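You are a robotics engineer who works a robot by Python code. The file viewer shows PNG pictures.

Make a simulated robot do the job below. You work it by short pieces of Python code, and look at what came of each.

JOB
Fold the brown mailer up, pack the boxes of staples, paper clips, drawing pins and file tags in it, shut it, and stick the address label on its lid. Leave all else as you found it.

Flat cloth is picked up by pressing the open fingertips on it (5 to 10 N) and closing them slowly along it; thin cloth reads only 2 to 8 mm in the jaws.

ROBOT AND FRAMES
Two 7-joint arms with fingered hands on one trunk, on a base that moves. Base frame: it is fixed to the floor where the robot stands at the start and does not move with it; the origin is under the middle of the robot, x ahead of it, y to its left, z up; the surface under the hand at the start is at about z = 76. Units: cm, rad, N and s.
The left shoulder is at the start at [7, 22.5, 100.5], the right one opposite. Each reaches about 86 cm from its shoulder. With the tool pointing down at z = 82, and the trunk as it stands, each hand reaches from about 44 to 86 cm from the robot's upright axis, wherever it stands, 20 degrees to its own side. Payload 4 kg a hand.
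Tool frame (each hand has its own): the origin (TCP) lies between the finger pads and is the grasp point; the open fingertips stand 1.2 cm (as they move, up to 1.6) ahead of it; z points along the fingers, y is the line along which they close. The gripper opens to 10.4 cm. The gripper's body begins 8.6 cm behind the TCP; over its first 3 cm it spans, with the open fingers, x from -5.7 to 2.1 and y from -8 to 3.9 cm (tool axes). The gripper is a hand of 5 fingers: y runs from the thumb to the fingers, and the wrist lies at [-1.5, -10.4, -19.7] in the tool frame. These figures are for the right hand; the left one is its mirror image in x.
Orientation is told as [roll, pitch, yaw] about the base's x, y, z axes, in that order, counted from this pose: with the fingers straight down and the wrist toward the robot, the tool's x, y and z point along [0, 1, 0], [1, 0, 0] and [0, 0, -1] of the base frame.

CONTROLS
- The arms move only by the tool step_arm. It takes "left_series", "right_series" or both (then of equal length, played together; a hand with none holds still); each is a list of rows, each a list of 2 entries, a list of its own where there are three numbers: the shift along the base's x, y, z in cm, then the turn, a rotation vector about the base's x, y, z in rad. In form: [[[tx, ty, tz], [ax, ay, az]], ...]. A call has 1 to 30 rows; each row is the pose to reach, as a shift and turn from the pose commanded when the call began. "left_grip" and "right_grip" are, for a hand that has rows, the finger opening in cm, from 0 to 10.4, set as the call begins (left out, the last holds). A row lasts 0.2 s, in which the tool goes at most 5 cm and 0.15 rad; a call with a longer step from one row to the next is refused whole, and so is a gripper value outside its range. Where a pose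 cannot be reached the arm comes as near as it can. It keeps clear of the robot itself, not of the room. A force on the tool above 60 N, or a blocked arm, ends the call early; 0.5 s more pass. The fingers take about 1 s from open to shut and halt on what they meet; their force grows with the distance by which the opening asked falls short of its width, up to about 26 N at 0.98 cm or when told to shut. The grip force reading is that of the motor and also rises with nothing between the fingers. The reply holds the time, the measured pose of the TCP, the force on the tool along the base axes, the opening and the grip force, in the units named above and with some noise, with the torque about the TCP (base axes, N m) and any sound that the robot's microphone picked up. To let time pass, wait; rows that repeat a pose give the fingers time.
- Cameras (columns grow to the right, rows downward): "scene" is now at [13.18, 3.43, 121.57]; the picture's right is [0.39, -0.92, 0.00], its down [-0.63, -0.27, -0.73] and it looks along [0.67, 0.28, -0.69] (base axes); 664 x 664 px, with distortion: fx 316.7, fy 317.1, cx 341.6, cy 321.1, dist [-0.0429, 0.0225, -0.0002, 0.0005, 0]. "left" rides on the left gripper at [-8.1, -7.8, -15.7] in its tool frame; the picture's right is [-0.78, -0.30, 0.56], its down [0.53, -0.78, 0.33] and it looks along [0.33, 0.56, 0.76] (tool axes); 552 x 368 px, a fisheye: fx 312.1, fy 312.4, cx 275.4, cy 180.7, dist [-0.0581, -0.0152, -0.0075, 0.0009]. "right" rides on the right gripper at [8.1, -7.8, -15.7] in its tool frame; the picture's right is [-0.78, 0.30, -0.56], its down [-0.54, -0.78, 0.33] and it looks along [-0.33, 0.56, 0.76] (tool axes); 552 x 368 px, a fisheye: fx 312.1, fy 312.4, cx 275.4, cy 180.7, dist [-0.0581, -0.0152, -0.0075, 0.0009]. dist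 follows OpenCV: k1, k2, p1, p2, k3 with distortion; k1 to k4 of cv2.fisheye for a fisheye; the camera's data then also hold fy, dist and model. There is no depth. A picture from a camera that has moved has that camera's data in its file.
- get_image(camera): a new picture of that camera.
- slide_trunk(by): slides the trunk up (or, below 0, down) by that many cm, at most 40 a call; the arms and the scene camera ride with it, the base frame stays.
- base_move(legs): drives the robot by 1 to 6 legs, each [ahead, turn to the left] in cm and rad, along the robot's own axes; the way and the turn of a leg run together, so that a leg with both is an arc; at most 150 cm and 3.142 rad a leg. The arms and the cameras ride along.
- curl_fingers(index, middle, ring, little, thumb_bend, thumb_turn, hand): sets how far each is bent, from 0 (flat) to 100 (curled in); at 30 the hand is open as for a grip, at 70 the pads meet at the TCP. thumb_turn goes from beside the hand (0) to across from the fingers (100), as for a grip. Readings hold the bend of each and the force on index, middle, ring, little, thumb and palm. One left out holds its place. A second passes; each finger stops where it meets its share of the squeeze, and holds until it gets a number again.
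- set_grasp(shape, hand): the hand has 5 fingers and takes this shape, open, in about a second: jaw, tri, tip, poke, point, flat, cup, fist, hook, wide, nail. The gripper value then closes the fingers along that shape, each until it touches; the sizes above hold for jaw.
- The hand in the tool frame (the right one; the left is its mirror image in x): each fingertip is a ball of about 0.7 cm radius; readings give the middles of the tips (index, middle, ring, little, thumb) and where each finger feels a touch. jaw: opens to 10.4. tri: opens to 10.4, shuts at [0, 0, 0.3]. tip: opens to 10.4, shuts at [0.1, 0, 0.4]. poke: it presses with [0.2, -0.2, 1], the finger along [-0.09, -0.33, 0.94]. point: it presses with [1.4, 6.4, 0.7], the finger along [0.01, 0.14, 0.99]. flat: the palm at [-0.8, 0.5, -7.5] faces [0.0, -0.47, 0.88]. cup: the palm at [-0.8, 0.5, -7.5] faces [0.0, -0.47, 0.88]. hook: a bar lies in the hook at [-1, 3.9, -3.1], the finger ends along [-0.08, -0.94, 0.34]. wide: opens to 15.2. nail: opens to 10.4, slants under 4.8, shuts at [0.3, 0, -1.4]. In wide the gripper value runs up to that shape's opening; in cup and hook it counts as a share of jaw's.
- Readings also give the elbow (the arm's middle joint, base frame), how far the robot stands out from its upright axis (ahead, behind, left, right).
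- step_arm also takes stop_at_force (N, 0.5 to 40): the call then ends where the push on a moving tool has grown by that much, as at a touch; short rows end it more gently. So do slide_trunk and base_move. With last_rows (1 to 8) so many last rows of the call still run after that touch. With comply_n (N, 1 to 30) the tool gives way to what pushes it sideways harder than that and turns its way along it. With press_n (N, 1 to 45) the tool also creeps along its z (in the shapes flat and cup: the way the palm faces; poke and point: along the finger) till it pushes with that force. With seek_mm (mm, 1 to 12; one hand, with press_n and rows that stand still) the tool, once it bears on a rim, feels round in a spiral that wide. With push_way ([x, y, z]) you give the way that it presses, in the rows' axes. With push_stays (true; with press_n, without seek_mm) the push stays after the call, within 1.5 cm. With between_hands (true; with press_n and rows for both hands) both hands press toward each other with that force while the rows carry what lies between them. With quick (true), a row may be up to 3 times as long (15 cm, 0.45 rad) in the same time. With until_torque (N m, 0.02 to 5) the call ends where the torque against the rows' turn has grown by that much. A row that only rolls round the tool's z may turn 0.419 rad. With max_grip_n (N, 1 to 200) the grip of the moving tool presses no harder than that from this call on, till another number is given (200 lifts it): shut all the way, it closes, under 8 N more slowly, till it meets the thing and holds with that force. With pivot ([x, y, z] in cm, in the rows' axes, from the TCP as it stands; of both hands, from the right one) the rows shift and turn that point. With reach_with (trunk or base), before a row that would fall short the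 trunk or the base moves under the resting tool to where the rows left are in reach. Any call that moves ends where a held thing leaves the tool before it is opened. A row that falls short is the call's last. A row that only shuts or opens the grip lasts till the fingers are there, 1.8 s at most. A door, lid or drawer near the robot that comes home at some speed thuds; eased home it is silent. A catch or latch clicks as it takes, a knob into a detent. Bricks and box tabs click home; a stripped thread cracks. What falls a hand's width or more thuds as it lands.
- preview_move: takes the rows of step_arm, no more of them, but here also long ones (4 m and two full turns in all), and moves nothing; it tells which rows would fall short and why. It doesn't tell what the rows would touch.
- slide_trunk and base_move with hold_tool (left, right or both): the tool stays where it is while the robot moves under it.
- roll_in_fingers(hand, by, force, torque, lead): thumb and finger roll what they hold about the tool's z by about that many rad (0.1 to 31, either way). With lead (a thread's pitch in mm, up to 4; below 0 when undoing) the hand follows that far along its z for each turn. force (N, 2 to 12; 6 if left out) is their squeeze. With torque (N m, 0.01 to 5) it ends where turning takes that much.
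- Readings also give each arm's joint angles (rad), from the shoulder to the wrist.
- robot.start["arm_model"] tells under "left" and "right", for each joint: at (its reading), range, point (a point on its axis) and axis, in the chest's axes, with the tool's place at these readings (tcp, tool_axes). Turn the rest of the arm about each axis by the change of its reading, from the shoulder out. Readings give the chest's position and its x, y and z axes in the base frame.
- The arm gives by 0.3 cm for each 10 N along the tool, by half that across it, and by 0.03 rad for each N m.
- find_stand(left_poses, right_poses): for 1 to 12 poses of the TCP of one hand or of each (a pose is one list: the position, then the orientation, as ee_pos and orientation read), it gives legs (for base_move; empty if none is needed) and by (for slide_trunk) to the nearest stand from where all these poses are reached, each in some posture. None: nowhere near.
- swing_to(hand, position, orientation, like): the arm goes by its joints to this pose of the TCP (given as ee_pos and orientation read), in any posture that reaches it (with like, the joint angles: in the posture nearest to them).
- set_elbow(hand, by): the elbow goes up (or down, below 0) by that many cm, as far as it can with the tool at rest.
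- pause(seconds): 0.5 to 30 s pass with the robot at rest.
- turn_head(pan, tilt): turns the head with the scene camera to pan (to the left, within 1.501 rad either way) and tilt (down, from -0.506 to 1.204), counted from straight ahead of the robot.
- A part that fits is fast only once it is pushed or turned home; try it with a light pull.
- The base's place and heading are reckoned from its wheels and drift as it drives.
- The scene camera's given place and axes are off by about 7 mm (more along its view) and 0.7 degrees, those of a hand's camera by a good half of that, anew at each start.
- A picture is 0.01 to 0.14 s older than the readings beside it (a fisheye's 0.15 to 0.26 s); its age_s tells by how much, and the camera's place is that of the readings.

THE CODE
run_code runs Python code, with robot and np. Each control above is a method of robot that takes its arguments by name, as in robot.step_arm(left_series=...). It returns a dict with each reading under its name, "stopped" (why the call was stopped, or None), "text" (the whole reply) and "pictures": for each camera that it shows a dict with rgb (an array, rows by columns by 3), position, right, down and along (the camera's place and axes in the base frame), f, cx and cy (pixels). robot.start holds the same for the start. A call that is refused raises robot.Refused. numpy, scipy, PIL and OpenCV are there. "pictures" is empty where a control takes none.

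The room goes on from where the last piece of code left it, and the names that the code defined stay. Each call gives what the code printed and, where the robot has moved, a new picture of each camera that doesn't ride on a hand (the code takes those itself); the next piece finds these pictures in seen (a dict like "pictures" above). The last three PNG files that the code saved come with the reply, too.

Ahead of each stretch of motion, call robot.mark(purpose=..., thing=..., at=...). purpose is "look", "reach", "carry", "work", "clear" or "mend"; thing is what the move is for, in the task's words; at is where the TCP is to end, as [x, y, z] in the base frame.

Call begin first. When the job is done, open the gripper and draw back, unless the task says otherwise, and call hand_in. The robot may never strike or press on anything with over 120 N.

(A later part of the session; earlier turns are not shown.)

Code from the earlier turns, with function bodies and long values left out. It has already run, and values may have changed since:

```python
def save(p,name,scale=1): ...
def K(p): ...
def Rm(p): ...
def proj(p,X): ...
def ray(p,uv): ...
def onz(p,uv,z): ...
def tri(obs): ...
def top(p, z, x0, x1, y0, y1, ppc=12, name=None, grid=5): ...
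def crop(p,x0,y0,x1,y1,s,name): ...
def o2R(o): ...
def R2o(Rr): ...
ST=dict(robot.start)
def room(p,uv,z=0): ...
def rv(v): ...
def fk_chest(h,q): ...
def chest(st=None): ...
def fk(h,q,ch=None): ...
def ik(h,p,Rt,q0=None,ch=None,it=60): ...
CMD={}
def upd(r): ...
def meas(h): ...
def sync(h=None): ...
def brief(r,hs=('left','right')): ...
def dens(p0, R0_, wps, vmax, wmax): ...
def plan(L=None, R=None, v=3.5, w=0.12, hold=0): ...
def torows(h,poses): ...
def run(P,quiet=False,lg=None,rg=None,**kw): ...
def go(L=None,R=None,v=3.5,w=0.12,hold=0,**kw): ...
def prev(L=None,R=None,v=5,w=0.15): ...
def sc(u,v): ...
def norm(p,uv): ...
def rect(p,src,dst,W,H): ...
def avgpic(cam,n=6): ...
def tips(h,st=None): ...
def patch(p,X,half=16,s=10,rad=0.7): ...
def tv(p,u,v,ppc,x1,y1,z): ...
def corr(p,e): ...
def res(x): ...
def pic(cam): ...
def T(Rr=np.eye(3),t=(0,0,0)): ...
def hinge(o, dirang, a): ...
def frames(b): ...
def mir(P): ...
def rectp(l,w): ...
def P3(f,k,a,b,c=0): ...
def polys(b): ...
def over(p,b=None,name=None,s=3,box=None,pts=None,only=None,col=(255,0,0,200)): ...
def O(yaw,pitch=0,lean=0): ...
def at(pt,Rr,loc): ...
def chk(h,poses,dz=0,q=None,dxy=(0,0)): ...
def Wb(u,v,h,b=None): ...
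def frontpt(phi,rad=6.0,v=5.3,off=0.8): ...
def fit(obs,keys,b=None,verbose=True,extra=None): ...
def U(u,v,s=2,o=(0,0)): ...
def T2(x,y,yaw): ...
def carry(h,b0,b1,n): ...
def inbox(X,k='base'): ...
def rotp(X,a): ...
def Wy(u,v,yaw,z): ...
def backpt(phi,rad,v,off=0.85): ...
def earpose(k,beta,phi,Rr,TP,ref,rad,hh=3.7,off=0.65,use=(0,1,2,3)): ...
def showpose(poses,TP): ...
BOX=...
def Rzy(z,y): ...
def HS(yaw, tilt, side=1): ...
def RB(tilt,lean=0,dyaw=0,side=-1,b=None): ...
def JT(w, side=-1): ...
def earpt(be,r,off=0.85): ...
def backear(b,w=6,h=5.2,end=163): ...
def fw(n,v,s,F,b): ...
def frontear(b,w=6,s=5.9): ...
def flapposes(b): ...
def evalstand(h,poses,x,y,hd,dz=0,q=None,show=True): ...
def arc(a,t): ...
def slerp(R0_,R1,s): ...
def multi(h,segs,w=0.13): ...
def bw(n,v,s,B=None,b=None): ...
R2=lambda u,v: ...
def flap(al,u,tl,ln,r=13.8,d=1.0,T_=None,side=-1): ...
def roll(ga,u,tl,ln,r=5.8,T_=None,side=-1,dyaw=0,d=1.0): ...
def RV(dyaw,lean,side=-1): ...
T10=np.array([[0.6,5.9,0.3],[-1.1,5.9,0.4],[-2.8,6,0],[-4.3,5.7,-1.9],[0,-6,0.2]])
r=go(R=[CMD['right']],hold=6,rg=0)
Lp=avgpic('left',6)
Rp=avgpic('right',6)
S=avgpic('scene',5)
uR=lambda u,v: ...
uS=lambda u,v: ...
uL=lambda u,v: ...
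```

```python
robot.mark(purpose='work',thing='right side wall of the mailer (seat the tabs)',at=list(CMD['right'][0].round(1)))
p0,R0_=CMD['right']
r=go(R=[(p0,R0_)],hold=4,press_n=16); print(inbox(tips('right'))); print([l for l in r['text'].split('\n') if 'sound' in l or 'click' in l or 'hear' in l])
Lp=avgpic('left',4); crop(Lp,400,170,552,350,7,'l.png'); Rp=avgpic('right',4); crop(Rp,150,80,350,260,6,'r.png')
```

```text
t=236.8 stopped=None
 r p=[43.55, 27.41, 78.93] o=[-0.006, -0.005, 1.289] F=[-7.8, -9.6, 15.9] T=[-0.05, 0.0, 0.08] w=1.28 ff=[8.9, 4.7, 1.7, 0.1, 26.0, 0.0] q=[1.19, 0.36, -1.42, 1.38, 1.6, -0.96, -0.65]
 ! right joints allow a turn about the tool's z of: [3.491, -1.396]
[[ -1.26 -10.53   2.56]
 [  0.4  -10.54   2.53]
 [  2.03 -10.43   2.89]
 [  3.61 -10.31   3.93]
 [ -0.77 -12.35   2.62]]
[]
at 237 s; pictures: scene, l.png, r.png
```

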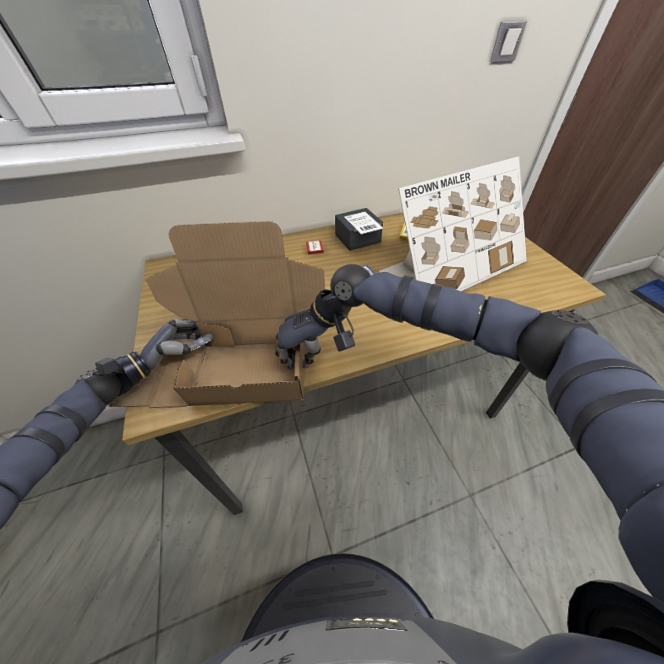

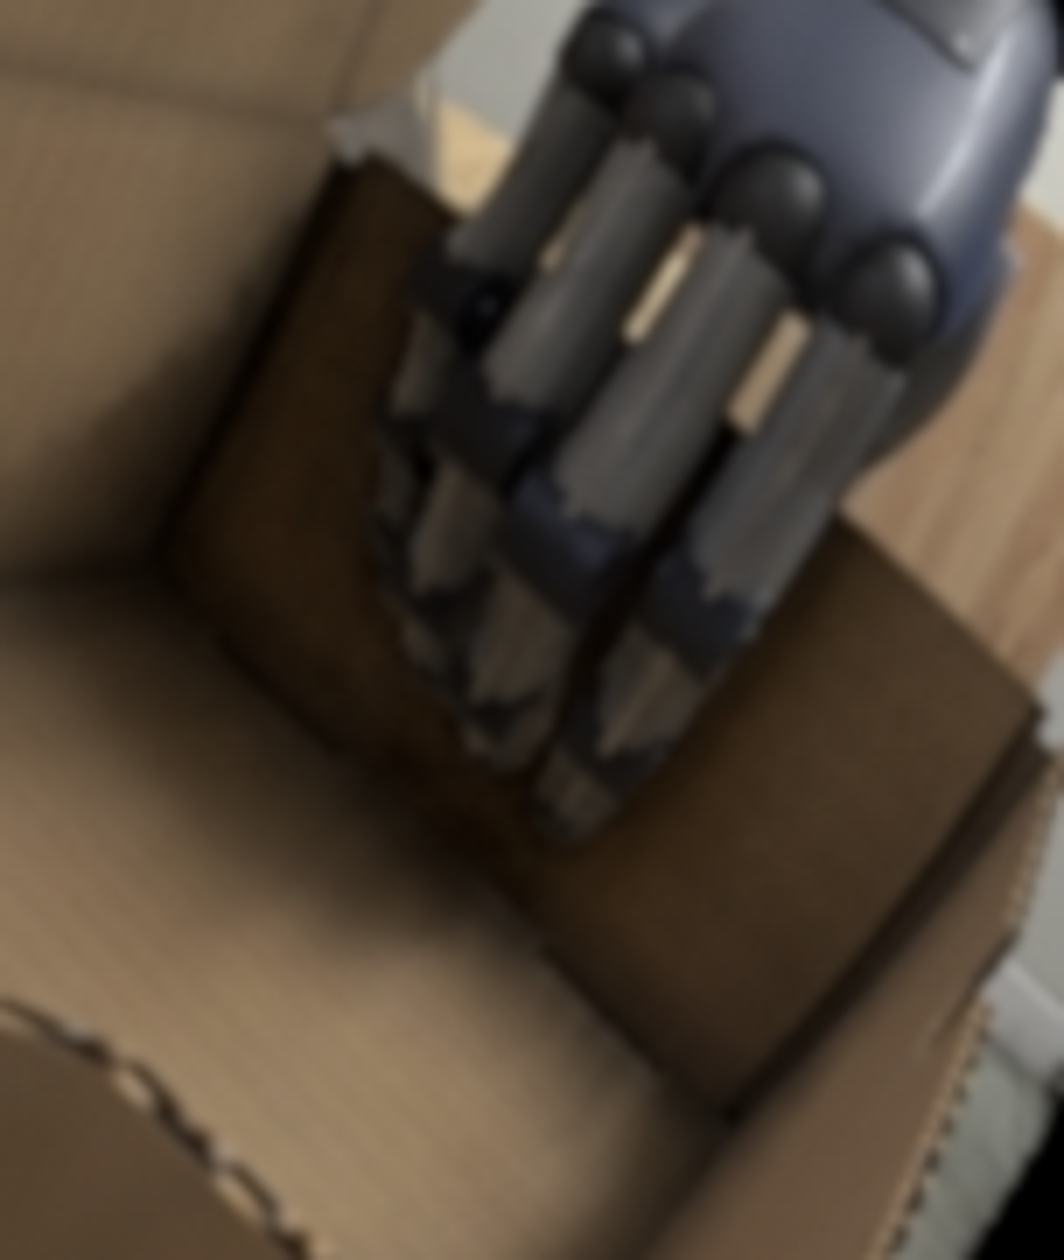

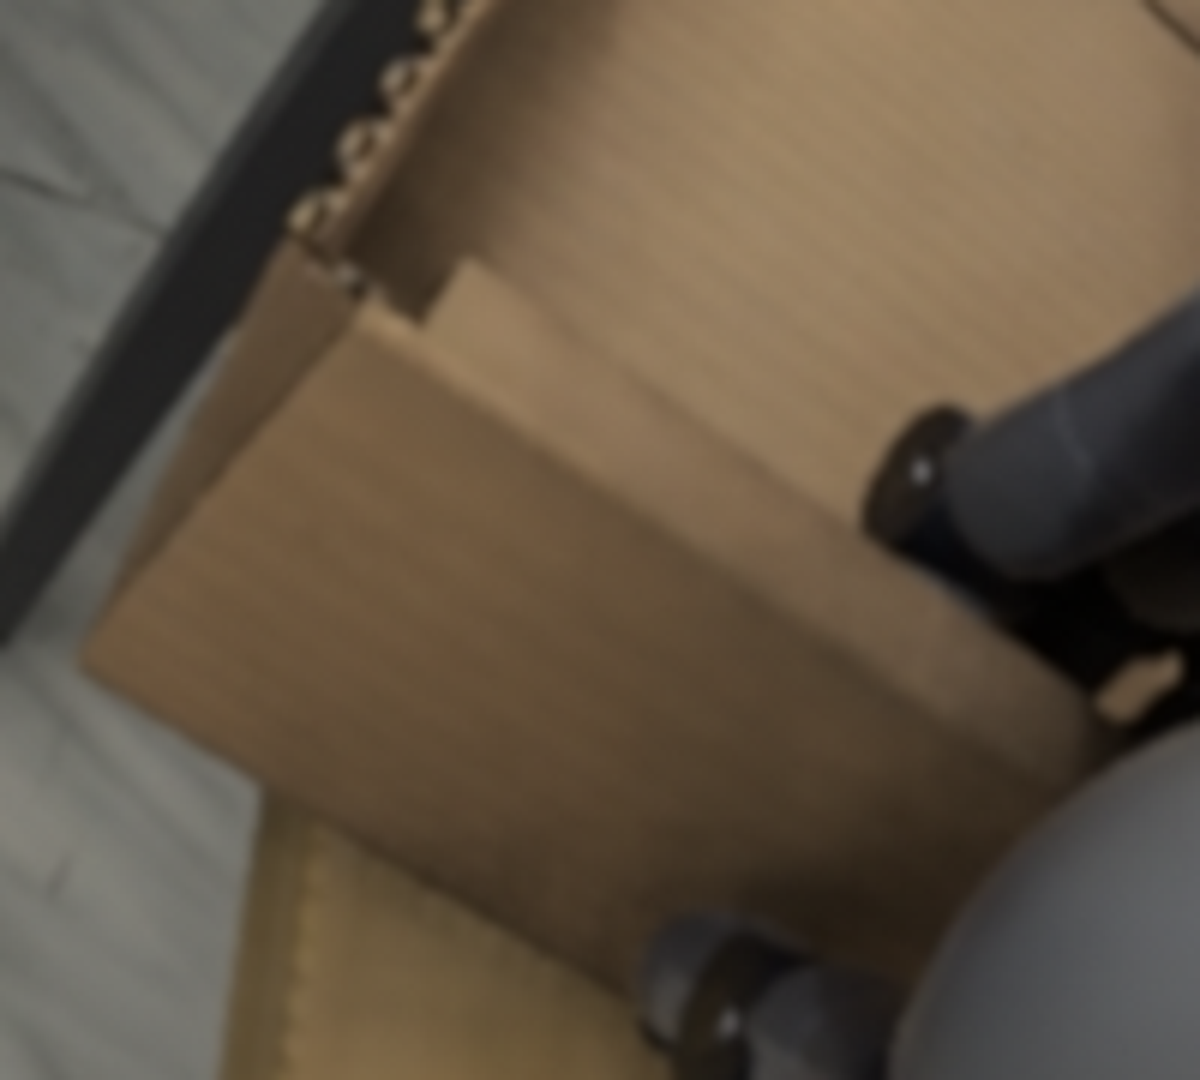

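```python
T10L=T10*[-1,1,1]; sync(); pL,RL=CMD['left']; pR,RR=CMD['right']
print(inbox(pL))
B4=dict(BOX); sh=rv([0,0,BOX['yaw']])@[0,2.6,0]; B4.update(x=BOX['x']+sh[0],y=BOX['y']+sh[1])
La=[(pL+[0,0,2.4],RL)]
Lb=[(Wb(7.3,16,7.0),RB(0.3,0.25,0,side=1)),at(Wb(-3,29.6,5,B4),RB(0.15,0.05,side=1),T10L[0])]
t=prev(L=La+Lb)
robot.mark(purpose='clear',thing='back wall of the mailer',at=list(Lb[0][0].round(1)))
if 'short' not in t:
    r=go(L=La,v=0.8,lg=6.5,quiet=True)
    r=go(L=Lb[:1],v=2.0,quiet=True)
    robot.mark(purpose='carry',thing='mailer',at=list((pR+sh).round(1)))
    PL=plan(Lb[1:],None,2.8)['left']; PR=plan(None,[(pR+[0,0,0.55],RR),(pR+sh+[0,0,0.6],RR)],0.6)['right']
    n=max(len(PL),len(PR)); PL+=[PL[-1]]*(n-len(PL)); PR+=[PR[-1]]*(n-len(PR))
    r=run({'left':PL,'right':PR},lg=10.4)
    B4.update(eBL=95,B=85,F=85)
    S=pic('scene'); over(S,B4,name='s.png',s=4,box=(70,150,410,490)); Rp=pic('right'); over(Rp,B4,name='r.png',s=2.5);  Lp=pic('left'); over(Lp,B4,name='l.png',s=2.5)
```

```text
[[6.87 9.2  2.97]]
every row is in reach
left fingertips at the last pose, as now bent (base frame): [[49.4, 71.0, 79.7], [48.7, 71.3, 78.2], [48.8, 72.1, 76.5], [49.5, 73.5, 75.2], [48.1, 71.9, 80.1]]
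t=242.7 stopped=None
 l p=[47.96, 72.08, 80.49] o=[-1.416, -0.051, -0.285] F=[0.7, -0.3, -0.1] T=[0.0, -0.01, 0.02] w=10.29 ff=[0.0, 0.0, 0.0, 0.0, 0.1, 0.0] q=[0.55, 0.98, -0.79, 0.5, -0.23, 1.59, 2.5]
 r p=[44.51, 30.34, 79.07] o=[-0.001, -0.004, 1.289] F=[-0.5, -1.0, 4.4] T=[0.02, 0.0, 0.0] w=1.26 ff=[12.0, 4.7, 1.2, 0.0, 19.7, 0.1] q=[1.2, 0.29, -1.43, 1.33, 1.57, -0.96, -0.62]
 ! left joints allow a turn about the tool's z of: [0.175, -0.524]
 ! right joints allow a turn about the tool's z of: [3.142, -1.222]
at 243 s; pictures: scene, s.png, r.png, l.png
```

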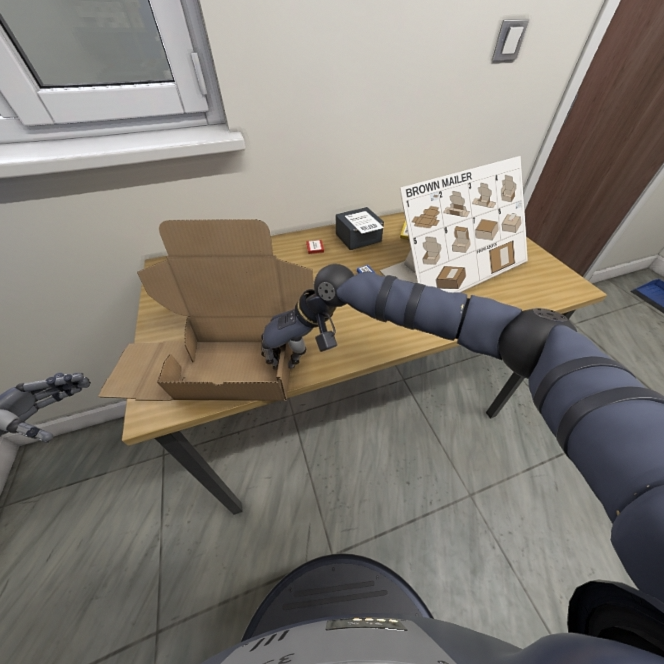

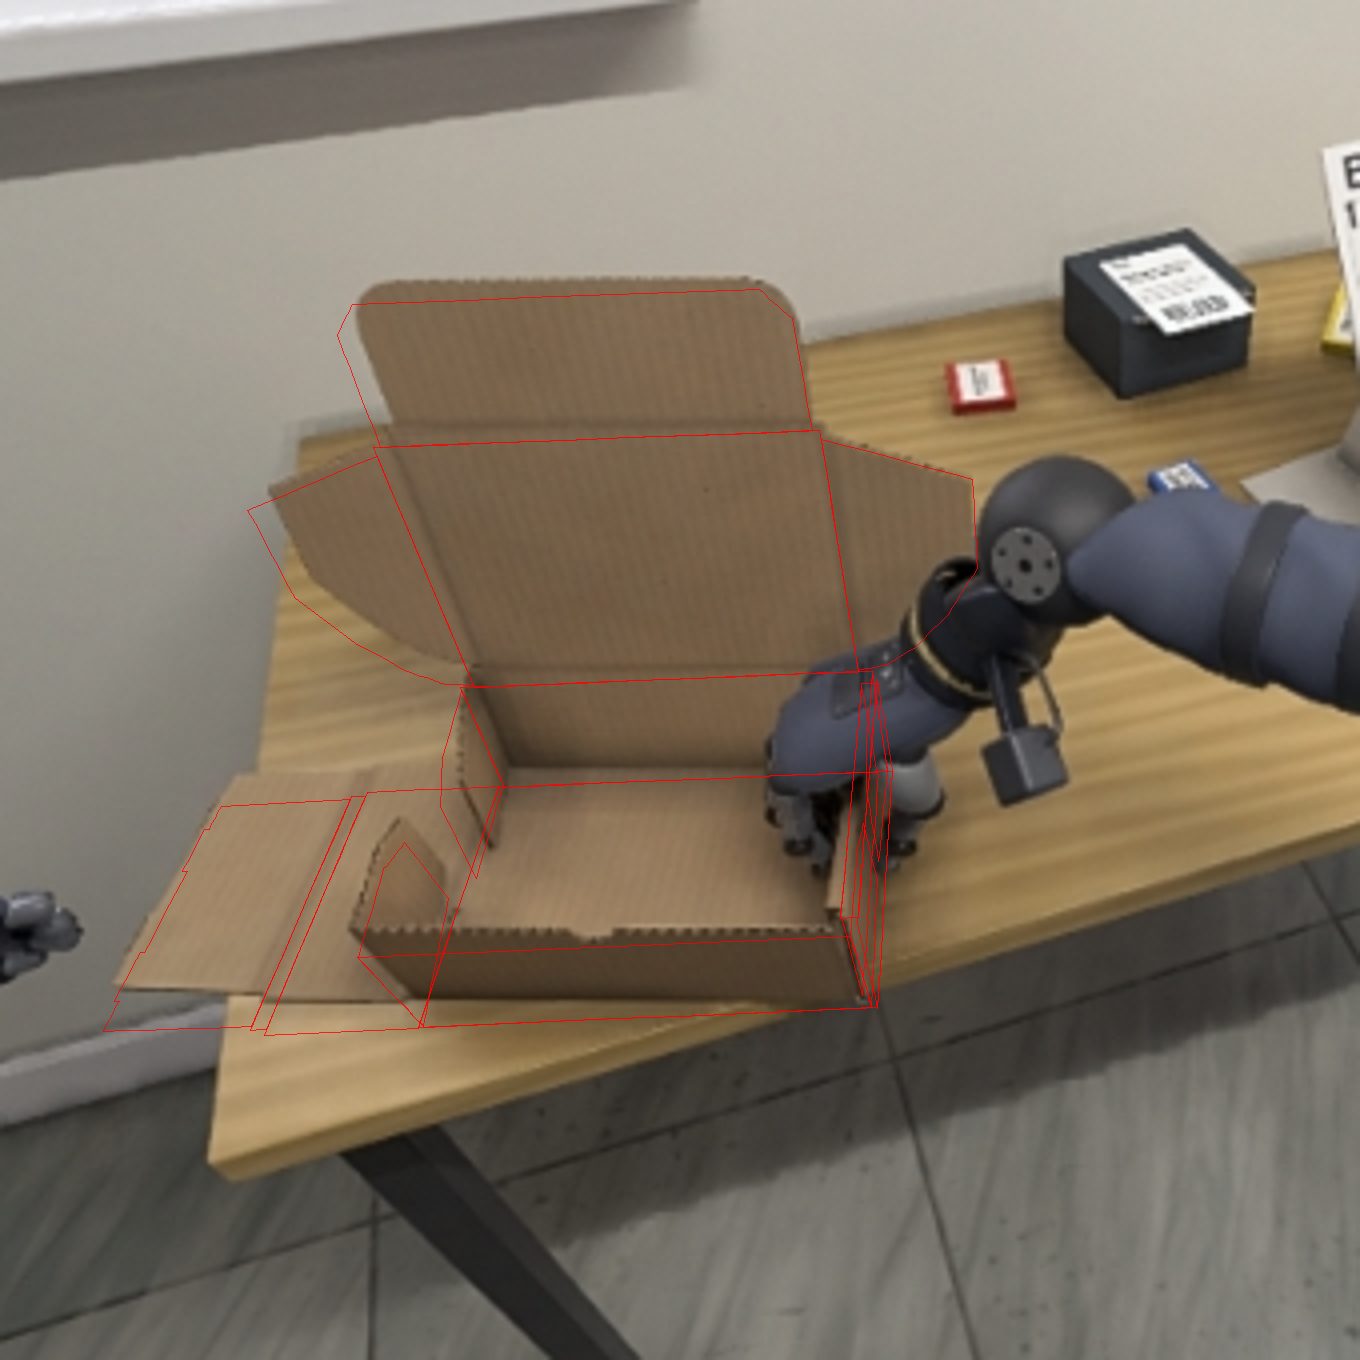

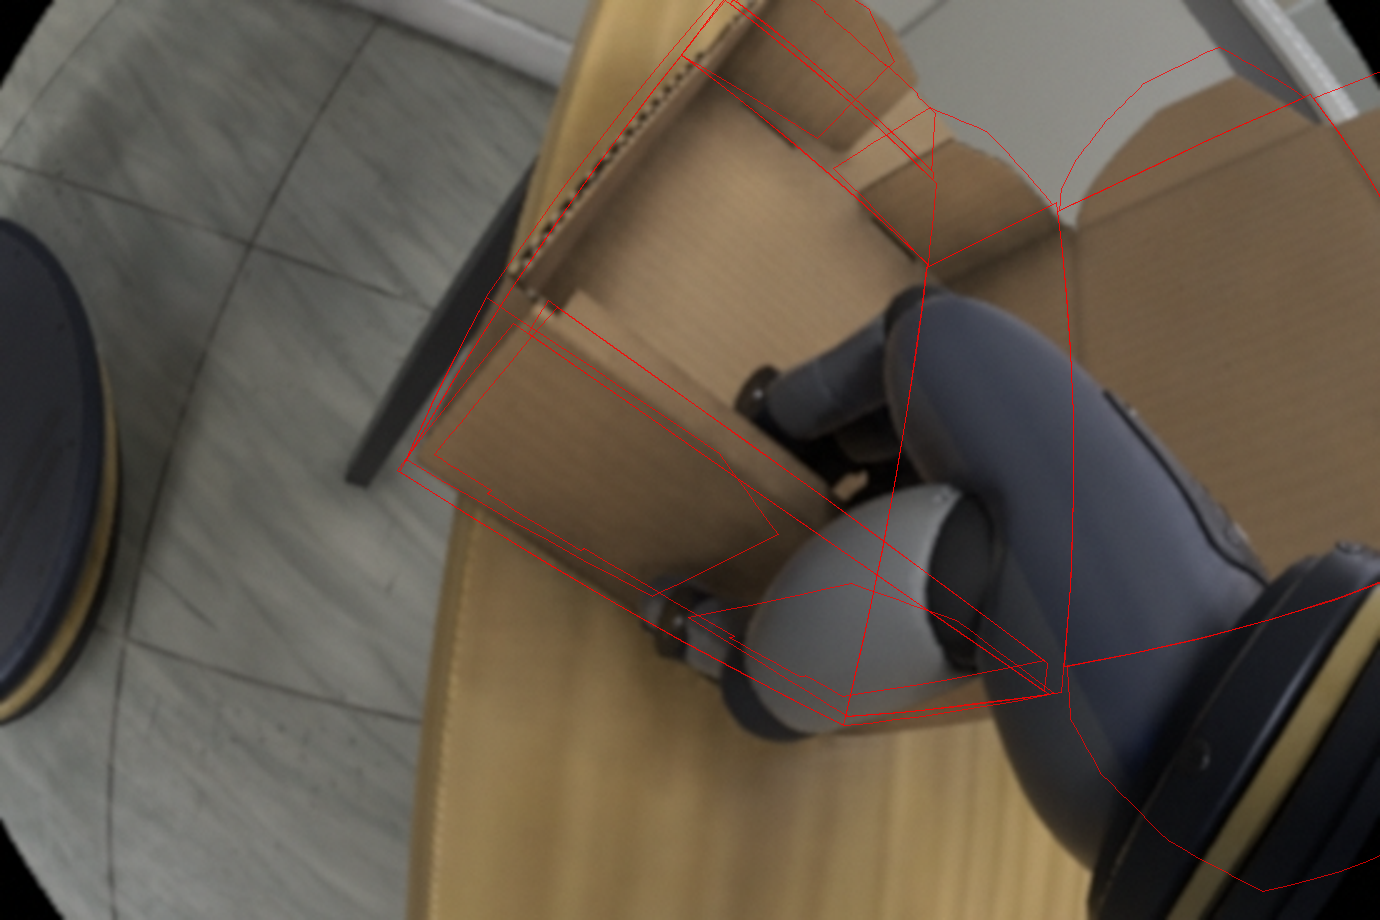

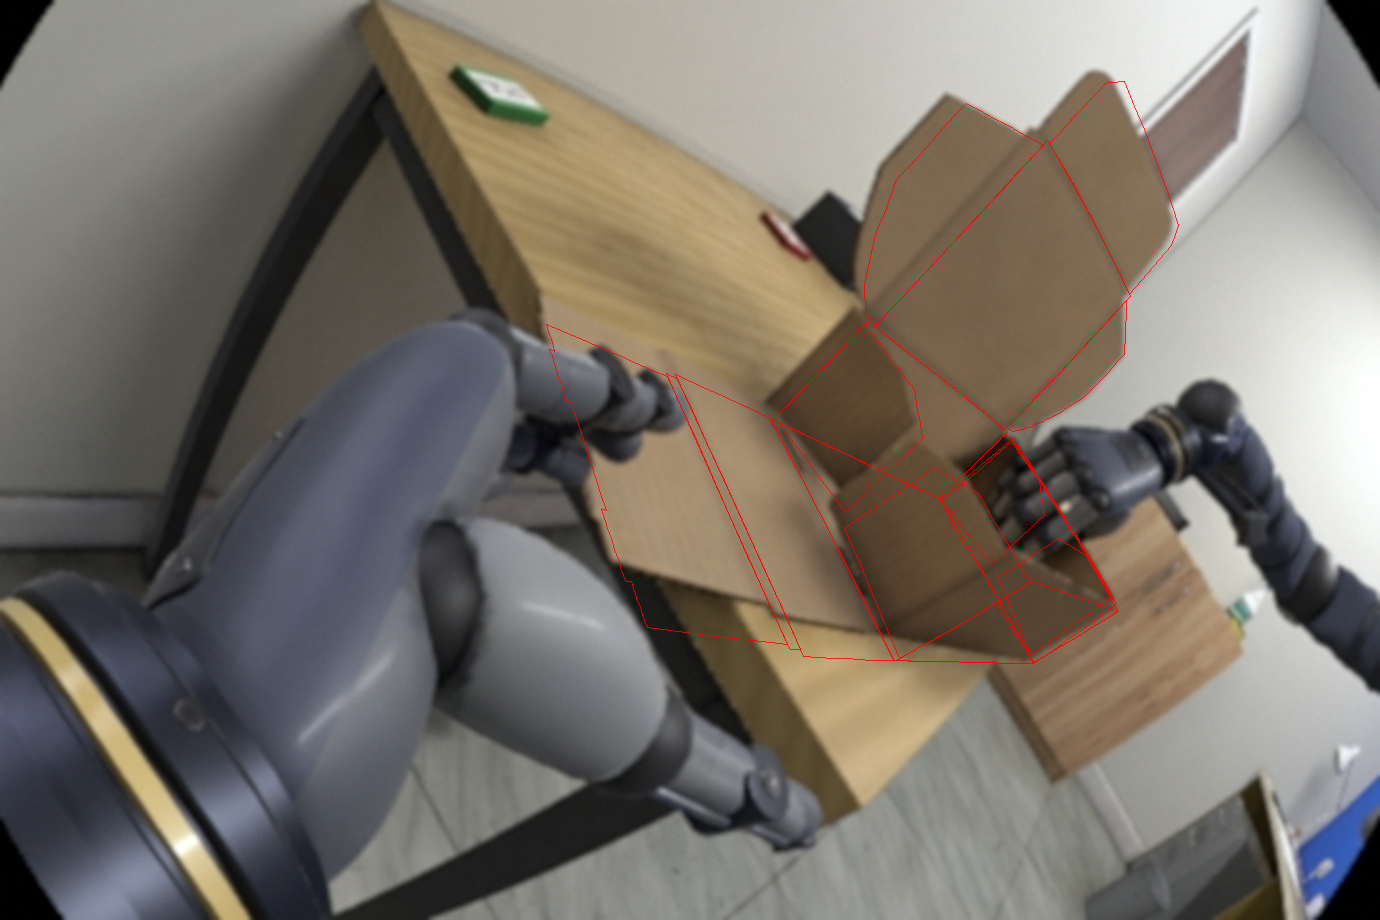

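```python
o=(70,150)
obs=[(S,'ll',U(380,424,4,o)),(S,'lr',U(822,424,4,o)),(S,'Ftl',U(352,930,4,o)),(S,'Ftr',U(836,927,4,o)),(S,'fr',U(866,1001,4,o)),(S,'fl',U(415,997,4,o)),(S,'ilf',U(113,986,4,o)),(S,'ilb',U(235,774,4,o)),(S,'bl',U(508,768,4,o)),(S,('eBL',7.2,-0.3),U(491,848,4,o)),(S,('eFL',7.2,5.9),U(399,819,4,o)),(S,('eFL',7.2,0.3),U(445,868,4,o))]
obs+=[(Lp,'ilf',R2(612,562)),(Lp,'ll',R2(1032,130)),(Lp,'bl',R2(765,403)),(Lp,'fl',R2(886,634)),(Lp,('eFL',7.2,0.3),R2(832,503)),(Rp,('eBL',7.2,-0.3),R2(858,192)),(Rp,('eBL',7.2,-5.9),R2(950,139)),(Rp,('eFL',7.2,0.3),R2(842,151))]
b=fit(obs,['x','y','yaw','B','F','eBL','eFL'],B4); BOX.update(b); YB=BOX['yaw']
print(inbox(tips('right')))
over(S,name='s.png',s=4,box=(70,150,410,490)); over(Rp,name='r.png',s=2.5); over(Lp,name='l.png',s=2.5)
print('edge',onz(Lp,R2(862,803),76.05),onz(Lp,R2(378,2),76.05),onz(S,U(209,1158,4,o),76.05),onz(S,U(258,765,4,o),76.05))
print(Wb(-3,25.3,-2),Wb(-5,25.3,-2))
```

```text
{'x': 49.078, 'y': 40.769, 'yaw': -0.329, 'B': 84.824, 'F': 84.2, 'eBL': 100.146, 'eFL': 84.003} res [2.3 0.4 0.5 1.1 0.9 1.1 1.4 0.9 0.3 1.7 0.6 1.7 0.9 0.4 0.9 4.2 1.6 1.
 1.9 0.9]
[[ -1.72 -10.38   2.62]
 [  0.07 -10.37   2.66]
 [  1.67 -10.25   2.97]
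 [  3.27  -9.98   4.05]
 [ -1.12 -12.14   2.82]]
edge [[39.8683963  63.33200421 76.05      ]] [[99.14542536 63.62943513 76.05      ]] [[39.99765108 63.31133914 76.05      ]] [[65.471725   63.46758091 76.05      ]]
[54.42222377 65.67908534 74.3       ] [52.52971989 66.32594628 74.3       ]
at 243 s; pictures: s.png, r.png, l.png
```

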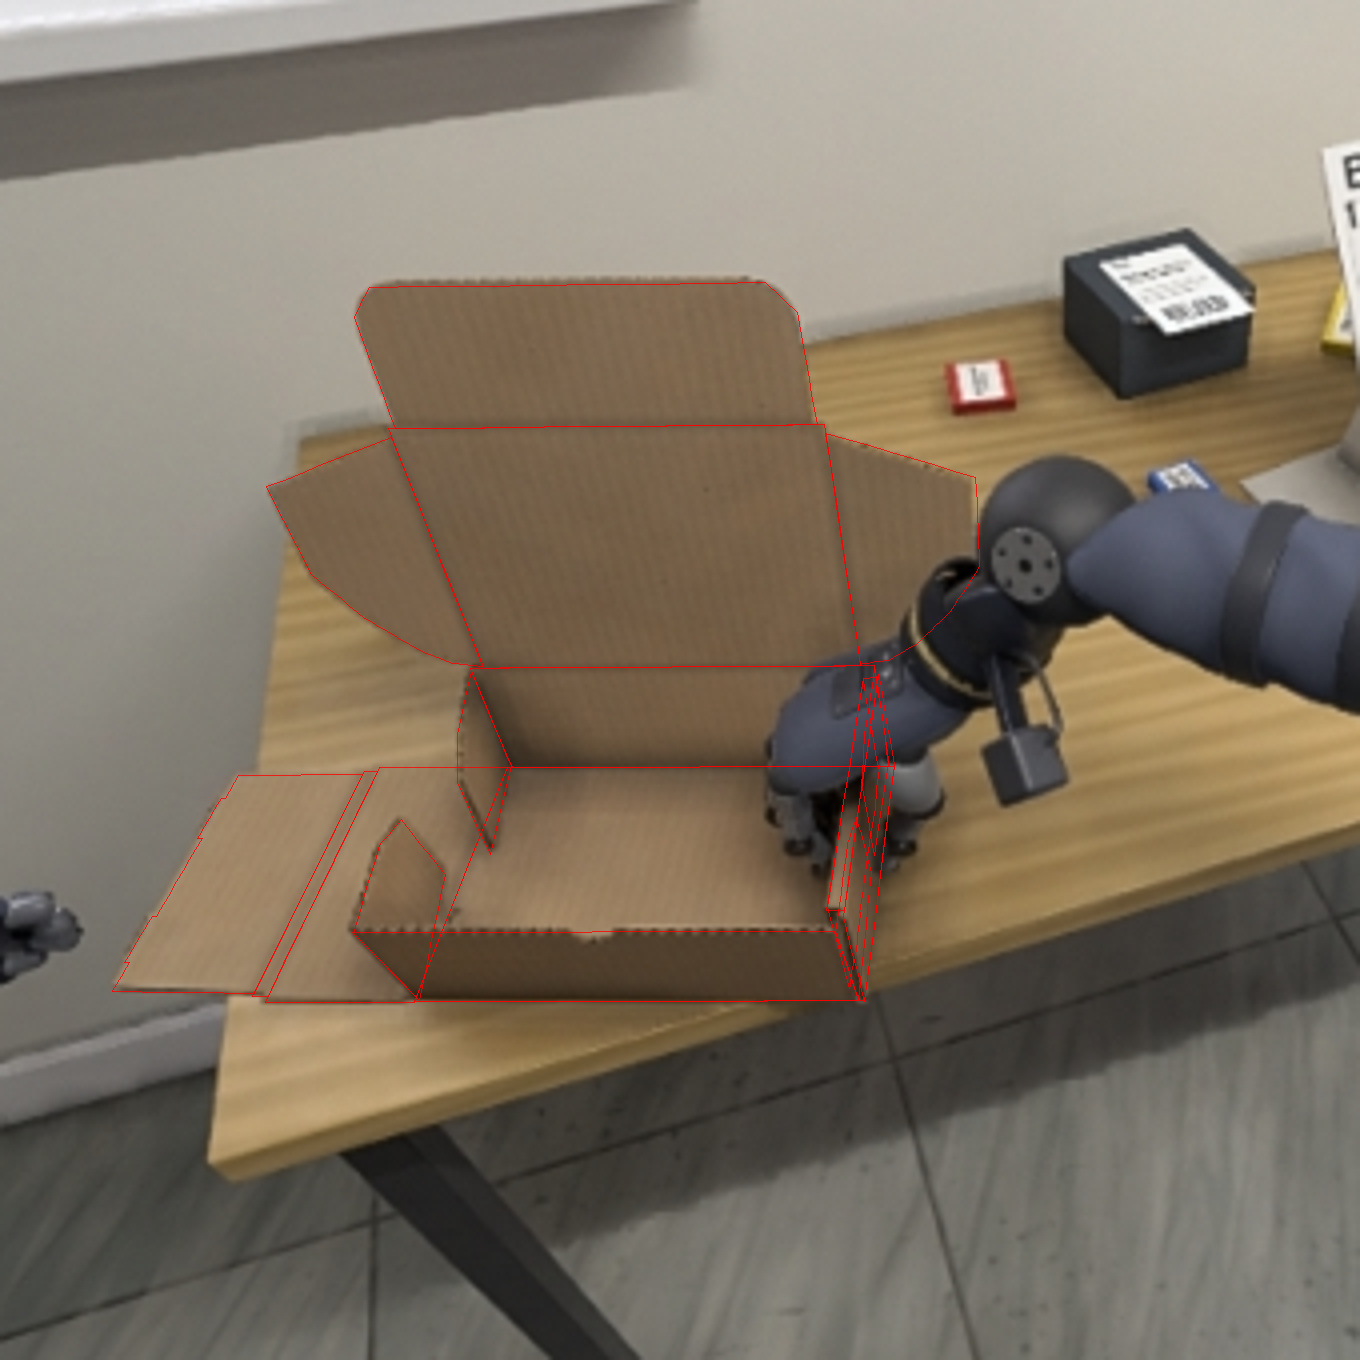

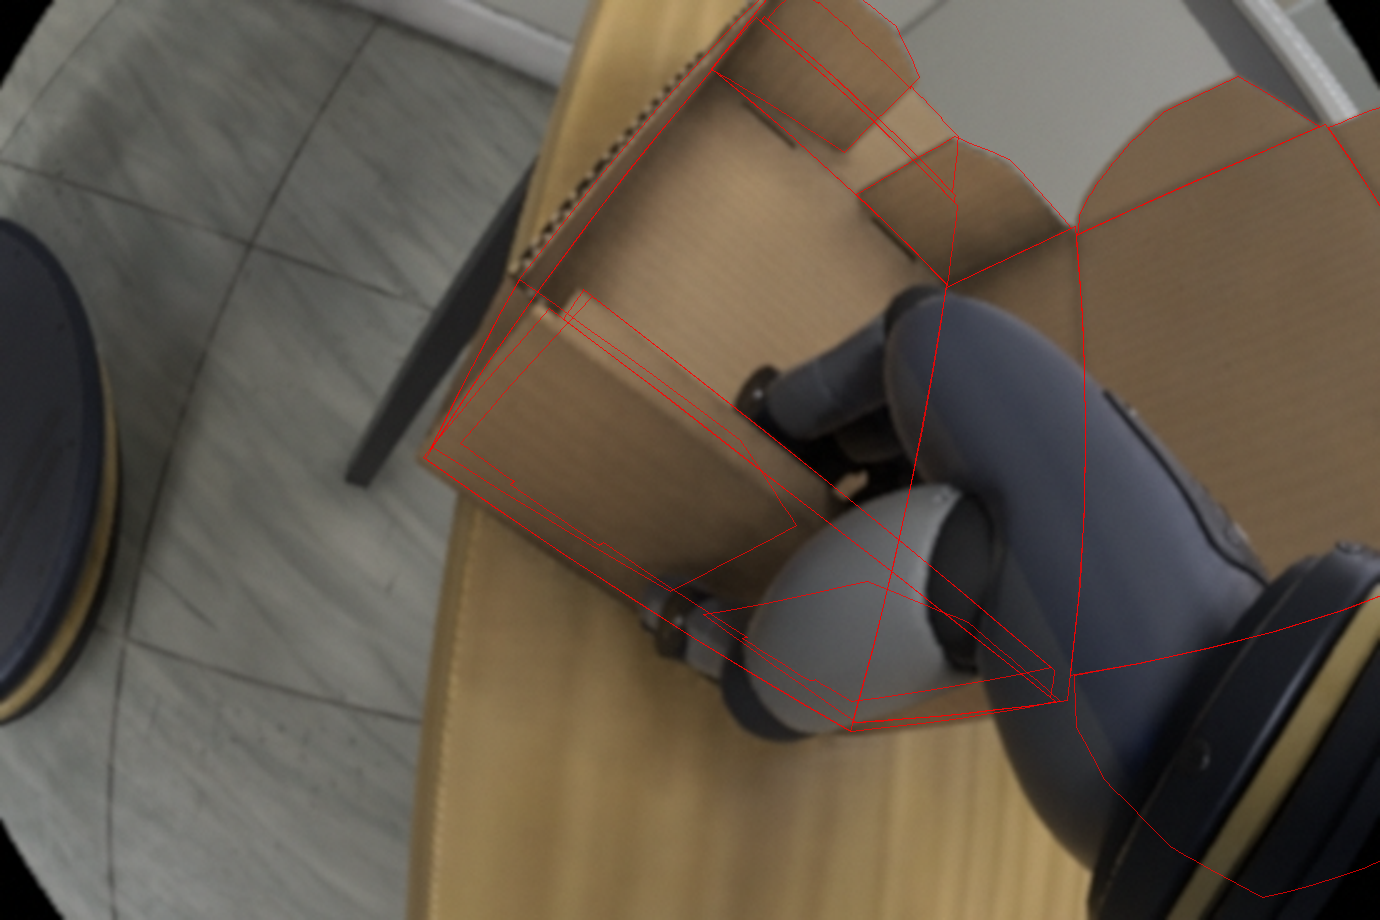

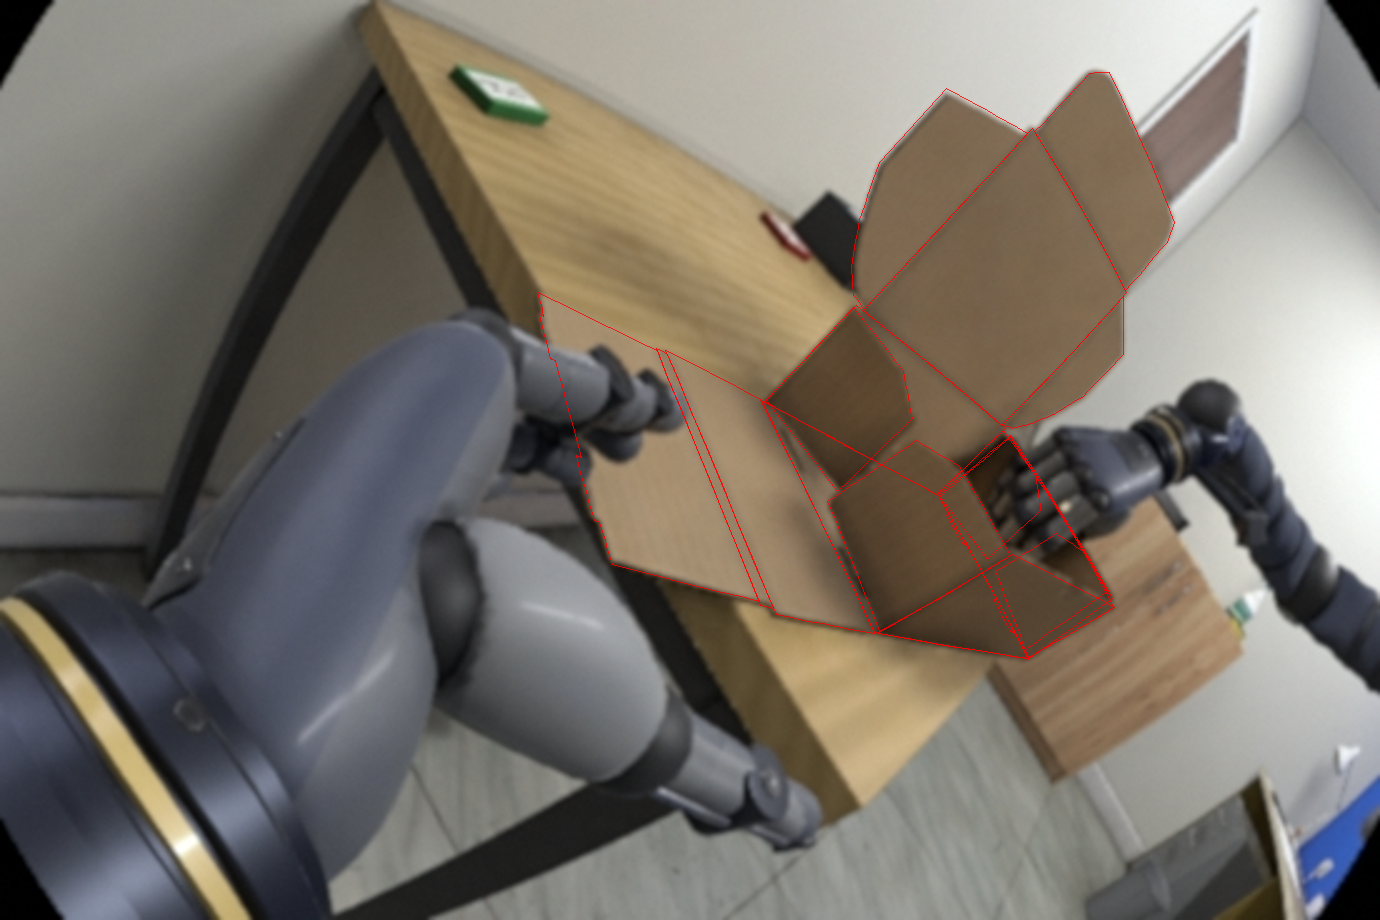

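```python
import inspect
print(BOX)
print(T10, T10L)
S=pic('scene'); over(S,name='s.png',s=4,box=(70,150,410,490))
save(S,'s0.png',1.5)
```

```text
{'x': 49.078188725844456, 'y': 40.76861988167366, 'yaw': -0.3293525747142972, 'z': 76.2, 'F': 84.20011976092775, 'B': 84.82397868855281, 'eFL': 84.00291421273279, 'eFR': 90, 'eBL': 100.14636144641815, 'eBR': 90, 'L': 0, 'L1': 0, 'L2': 0, 'R': 90, 'R1': 90, 'R2': 90, 'lid': -0.3, 'tuck': 0, 'dL': 2.5406190274490466, 'dR': 0}
[[ 0.6  5.9  0.3]
 [-1.1  5.9  0.4]
 [-2.8  6.   0. ]
 [-4.3  5.7 -1.9]
 [ 0.  -6.   0.2]] [[-0.6  5.9  0.3]
 [ 1.1  5.9  0.4]
 [ 2.8  6.   0. ]
 [ 4.3  5.7 -1.9]
 [-0.  -6.   0.2]]
at 243 s; pictures: s.png, s0.png
```

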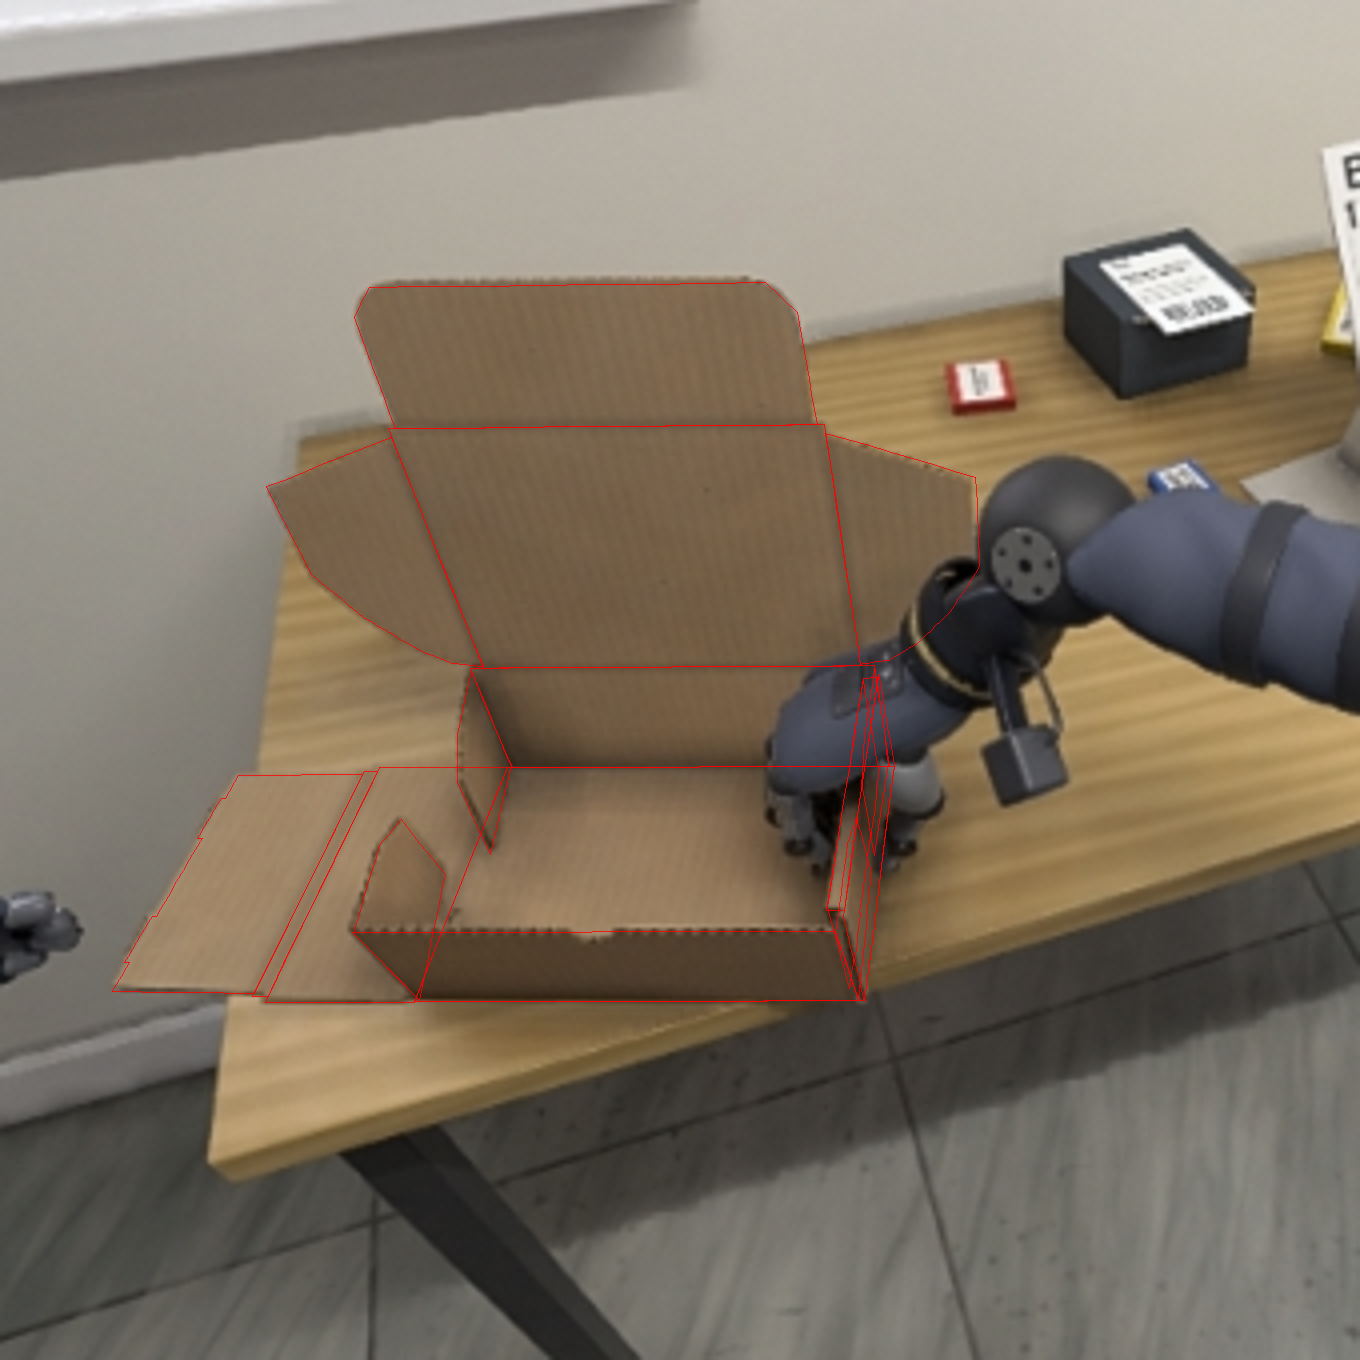

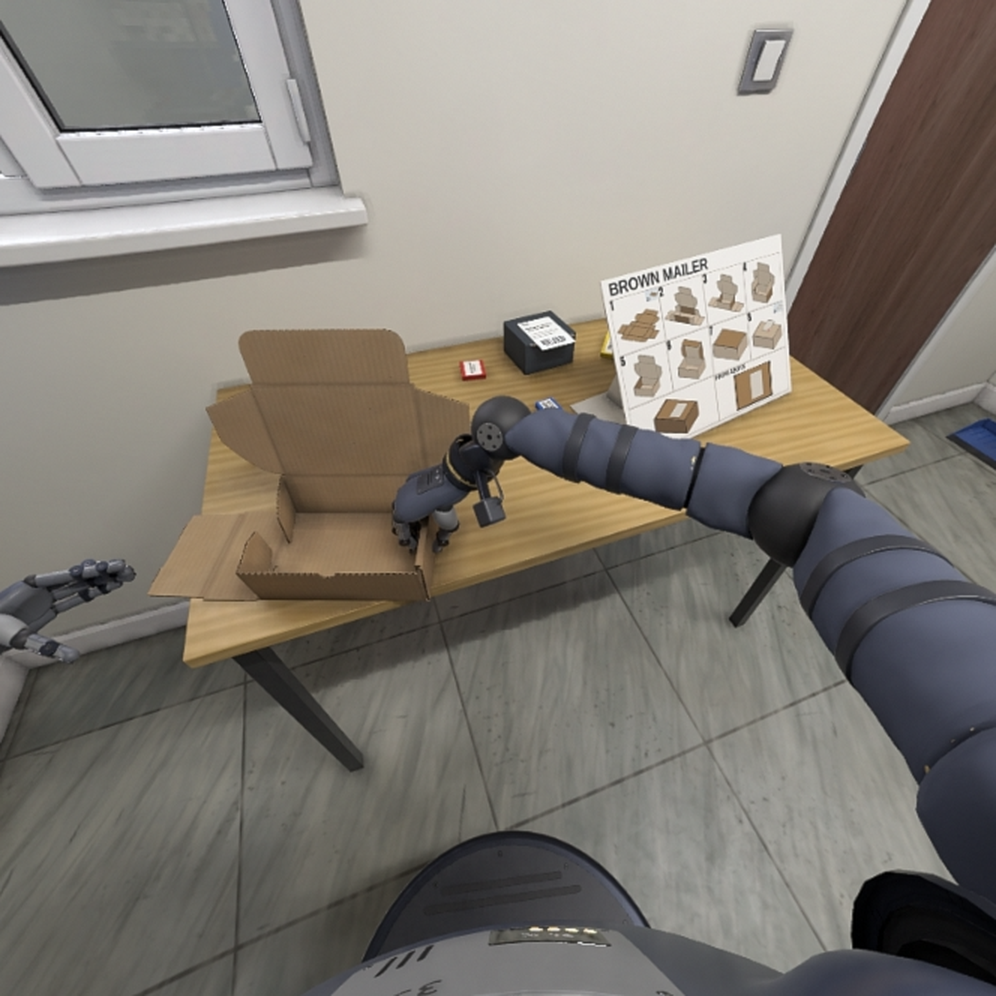

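```python
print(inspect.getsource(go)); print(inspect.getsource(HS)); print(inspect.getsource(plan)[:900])
Lp=pic('left'); Rp=pic('right')
over(Lp,name='l.png',s=2.5); over(Rp,name='r.png',s=2.5)
print(inbox(tips('right'))); print(inbox(tips('left')))
print(CMD)
print(ST['text'])
```

```text
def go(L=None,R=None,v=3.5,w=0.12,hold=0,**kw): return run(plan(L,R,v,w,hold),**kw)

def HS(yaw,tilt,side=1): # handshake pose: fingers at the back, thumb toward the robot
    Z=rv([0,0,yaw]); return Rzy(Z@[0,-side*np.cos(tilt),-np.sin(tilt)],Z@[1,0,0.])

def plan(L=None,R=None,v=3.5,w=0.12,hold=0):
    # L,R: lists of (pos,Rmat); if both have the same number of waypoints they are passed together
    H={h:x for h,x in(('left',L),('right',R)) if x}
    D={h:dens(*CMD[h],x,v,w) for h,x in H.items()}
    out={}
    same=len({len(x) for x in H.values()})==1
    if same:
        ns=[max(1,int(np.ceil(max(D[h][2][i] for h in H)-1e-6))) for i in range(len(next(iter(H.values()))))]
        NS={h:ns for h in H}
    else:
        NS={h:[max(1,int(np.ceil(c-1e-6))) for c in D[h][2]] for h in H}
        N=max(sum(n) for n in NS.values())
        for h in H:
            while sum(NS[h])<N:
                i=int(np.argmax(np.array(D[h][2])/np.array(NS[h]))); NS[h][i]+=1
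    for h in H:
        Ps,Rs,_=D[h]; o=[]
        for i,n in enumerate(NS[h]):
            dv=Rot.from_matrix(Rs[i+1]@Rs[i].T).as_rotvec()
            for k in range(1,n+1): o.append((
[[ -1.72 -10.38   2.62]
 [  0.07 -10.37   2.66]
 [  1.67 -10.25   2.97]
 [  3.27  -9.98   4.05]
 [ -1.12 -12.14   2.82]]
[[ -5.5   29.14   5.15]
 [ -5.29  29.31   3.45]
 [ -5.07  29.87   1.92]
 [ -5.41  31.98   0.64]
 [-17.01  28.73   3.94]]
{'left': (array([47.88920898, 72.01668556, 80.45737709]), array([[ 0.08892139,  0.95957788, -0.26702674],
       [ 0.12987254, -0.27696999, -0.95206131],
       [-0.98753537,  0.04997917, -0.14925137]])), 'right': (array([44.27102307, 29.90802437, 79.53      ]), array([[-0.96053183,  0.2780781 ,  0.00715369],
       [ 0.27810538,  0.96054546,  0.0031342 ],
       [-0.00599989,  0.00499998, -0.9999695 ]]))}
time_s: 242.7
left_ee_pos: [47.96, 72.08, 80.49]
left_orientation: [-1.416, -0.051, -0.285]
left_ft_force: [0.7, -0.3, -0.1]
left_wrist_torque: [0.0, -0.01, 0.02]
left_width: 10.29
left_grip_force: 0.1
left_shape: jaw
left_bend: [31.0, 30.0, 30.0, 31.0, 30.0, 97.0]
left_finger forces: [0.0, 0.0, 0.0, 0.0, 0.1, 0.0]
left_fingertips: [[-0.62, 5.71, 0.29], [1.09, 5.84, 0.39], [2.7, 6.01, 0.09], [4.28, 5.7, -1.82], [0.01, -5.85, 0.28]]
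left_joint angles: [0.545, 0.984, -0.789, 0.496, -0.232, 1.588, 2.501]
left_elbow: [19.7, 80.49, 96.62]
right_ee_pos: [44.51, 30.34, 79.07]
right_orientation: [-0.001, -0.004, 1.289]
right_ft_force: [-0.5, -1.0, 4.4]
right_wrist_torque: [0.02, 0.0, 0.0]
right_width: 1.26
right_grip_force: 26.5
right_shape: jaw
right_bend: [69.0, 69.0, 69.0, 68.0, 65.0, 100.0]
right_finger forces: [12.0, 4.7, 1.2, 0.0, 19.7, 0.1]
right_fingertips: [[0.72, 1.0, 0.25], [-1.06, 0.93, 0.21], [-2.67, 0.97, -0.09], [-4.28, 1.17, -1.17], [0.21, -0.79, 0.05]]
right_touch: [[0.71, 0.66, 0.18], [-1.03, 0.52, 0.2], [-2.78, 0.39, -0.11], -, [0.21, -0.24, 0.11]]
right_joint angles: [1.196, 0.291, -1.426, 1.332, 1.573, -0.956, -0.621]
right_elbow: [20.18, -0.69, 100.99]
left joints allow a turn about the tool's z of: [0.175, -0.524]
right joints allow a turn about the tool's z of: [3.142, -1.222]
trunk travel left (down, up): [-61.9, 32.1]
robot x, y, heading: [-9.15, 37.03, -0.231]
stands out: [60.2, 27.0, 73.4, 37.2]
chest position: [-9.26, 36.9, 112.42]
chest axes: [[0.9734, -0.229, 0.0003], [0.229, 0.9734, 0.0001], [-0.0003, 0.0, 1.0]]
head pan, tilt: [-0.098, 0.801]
at 243 s; pictures: l.png, r.png
```

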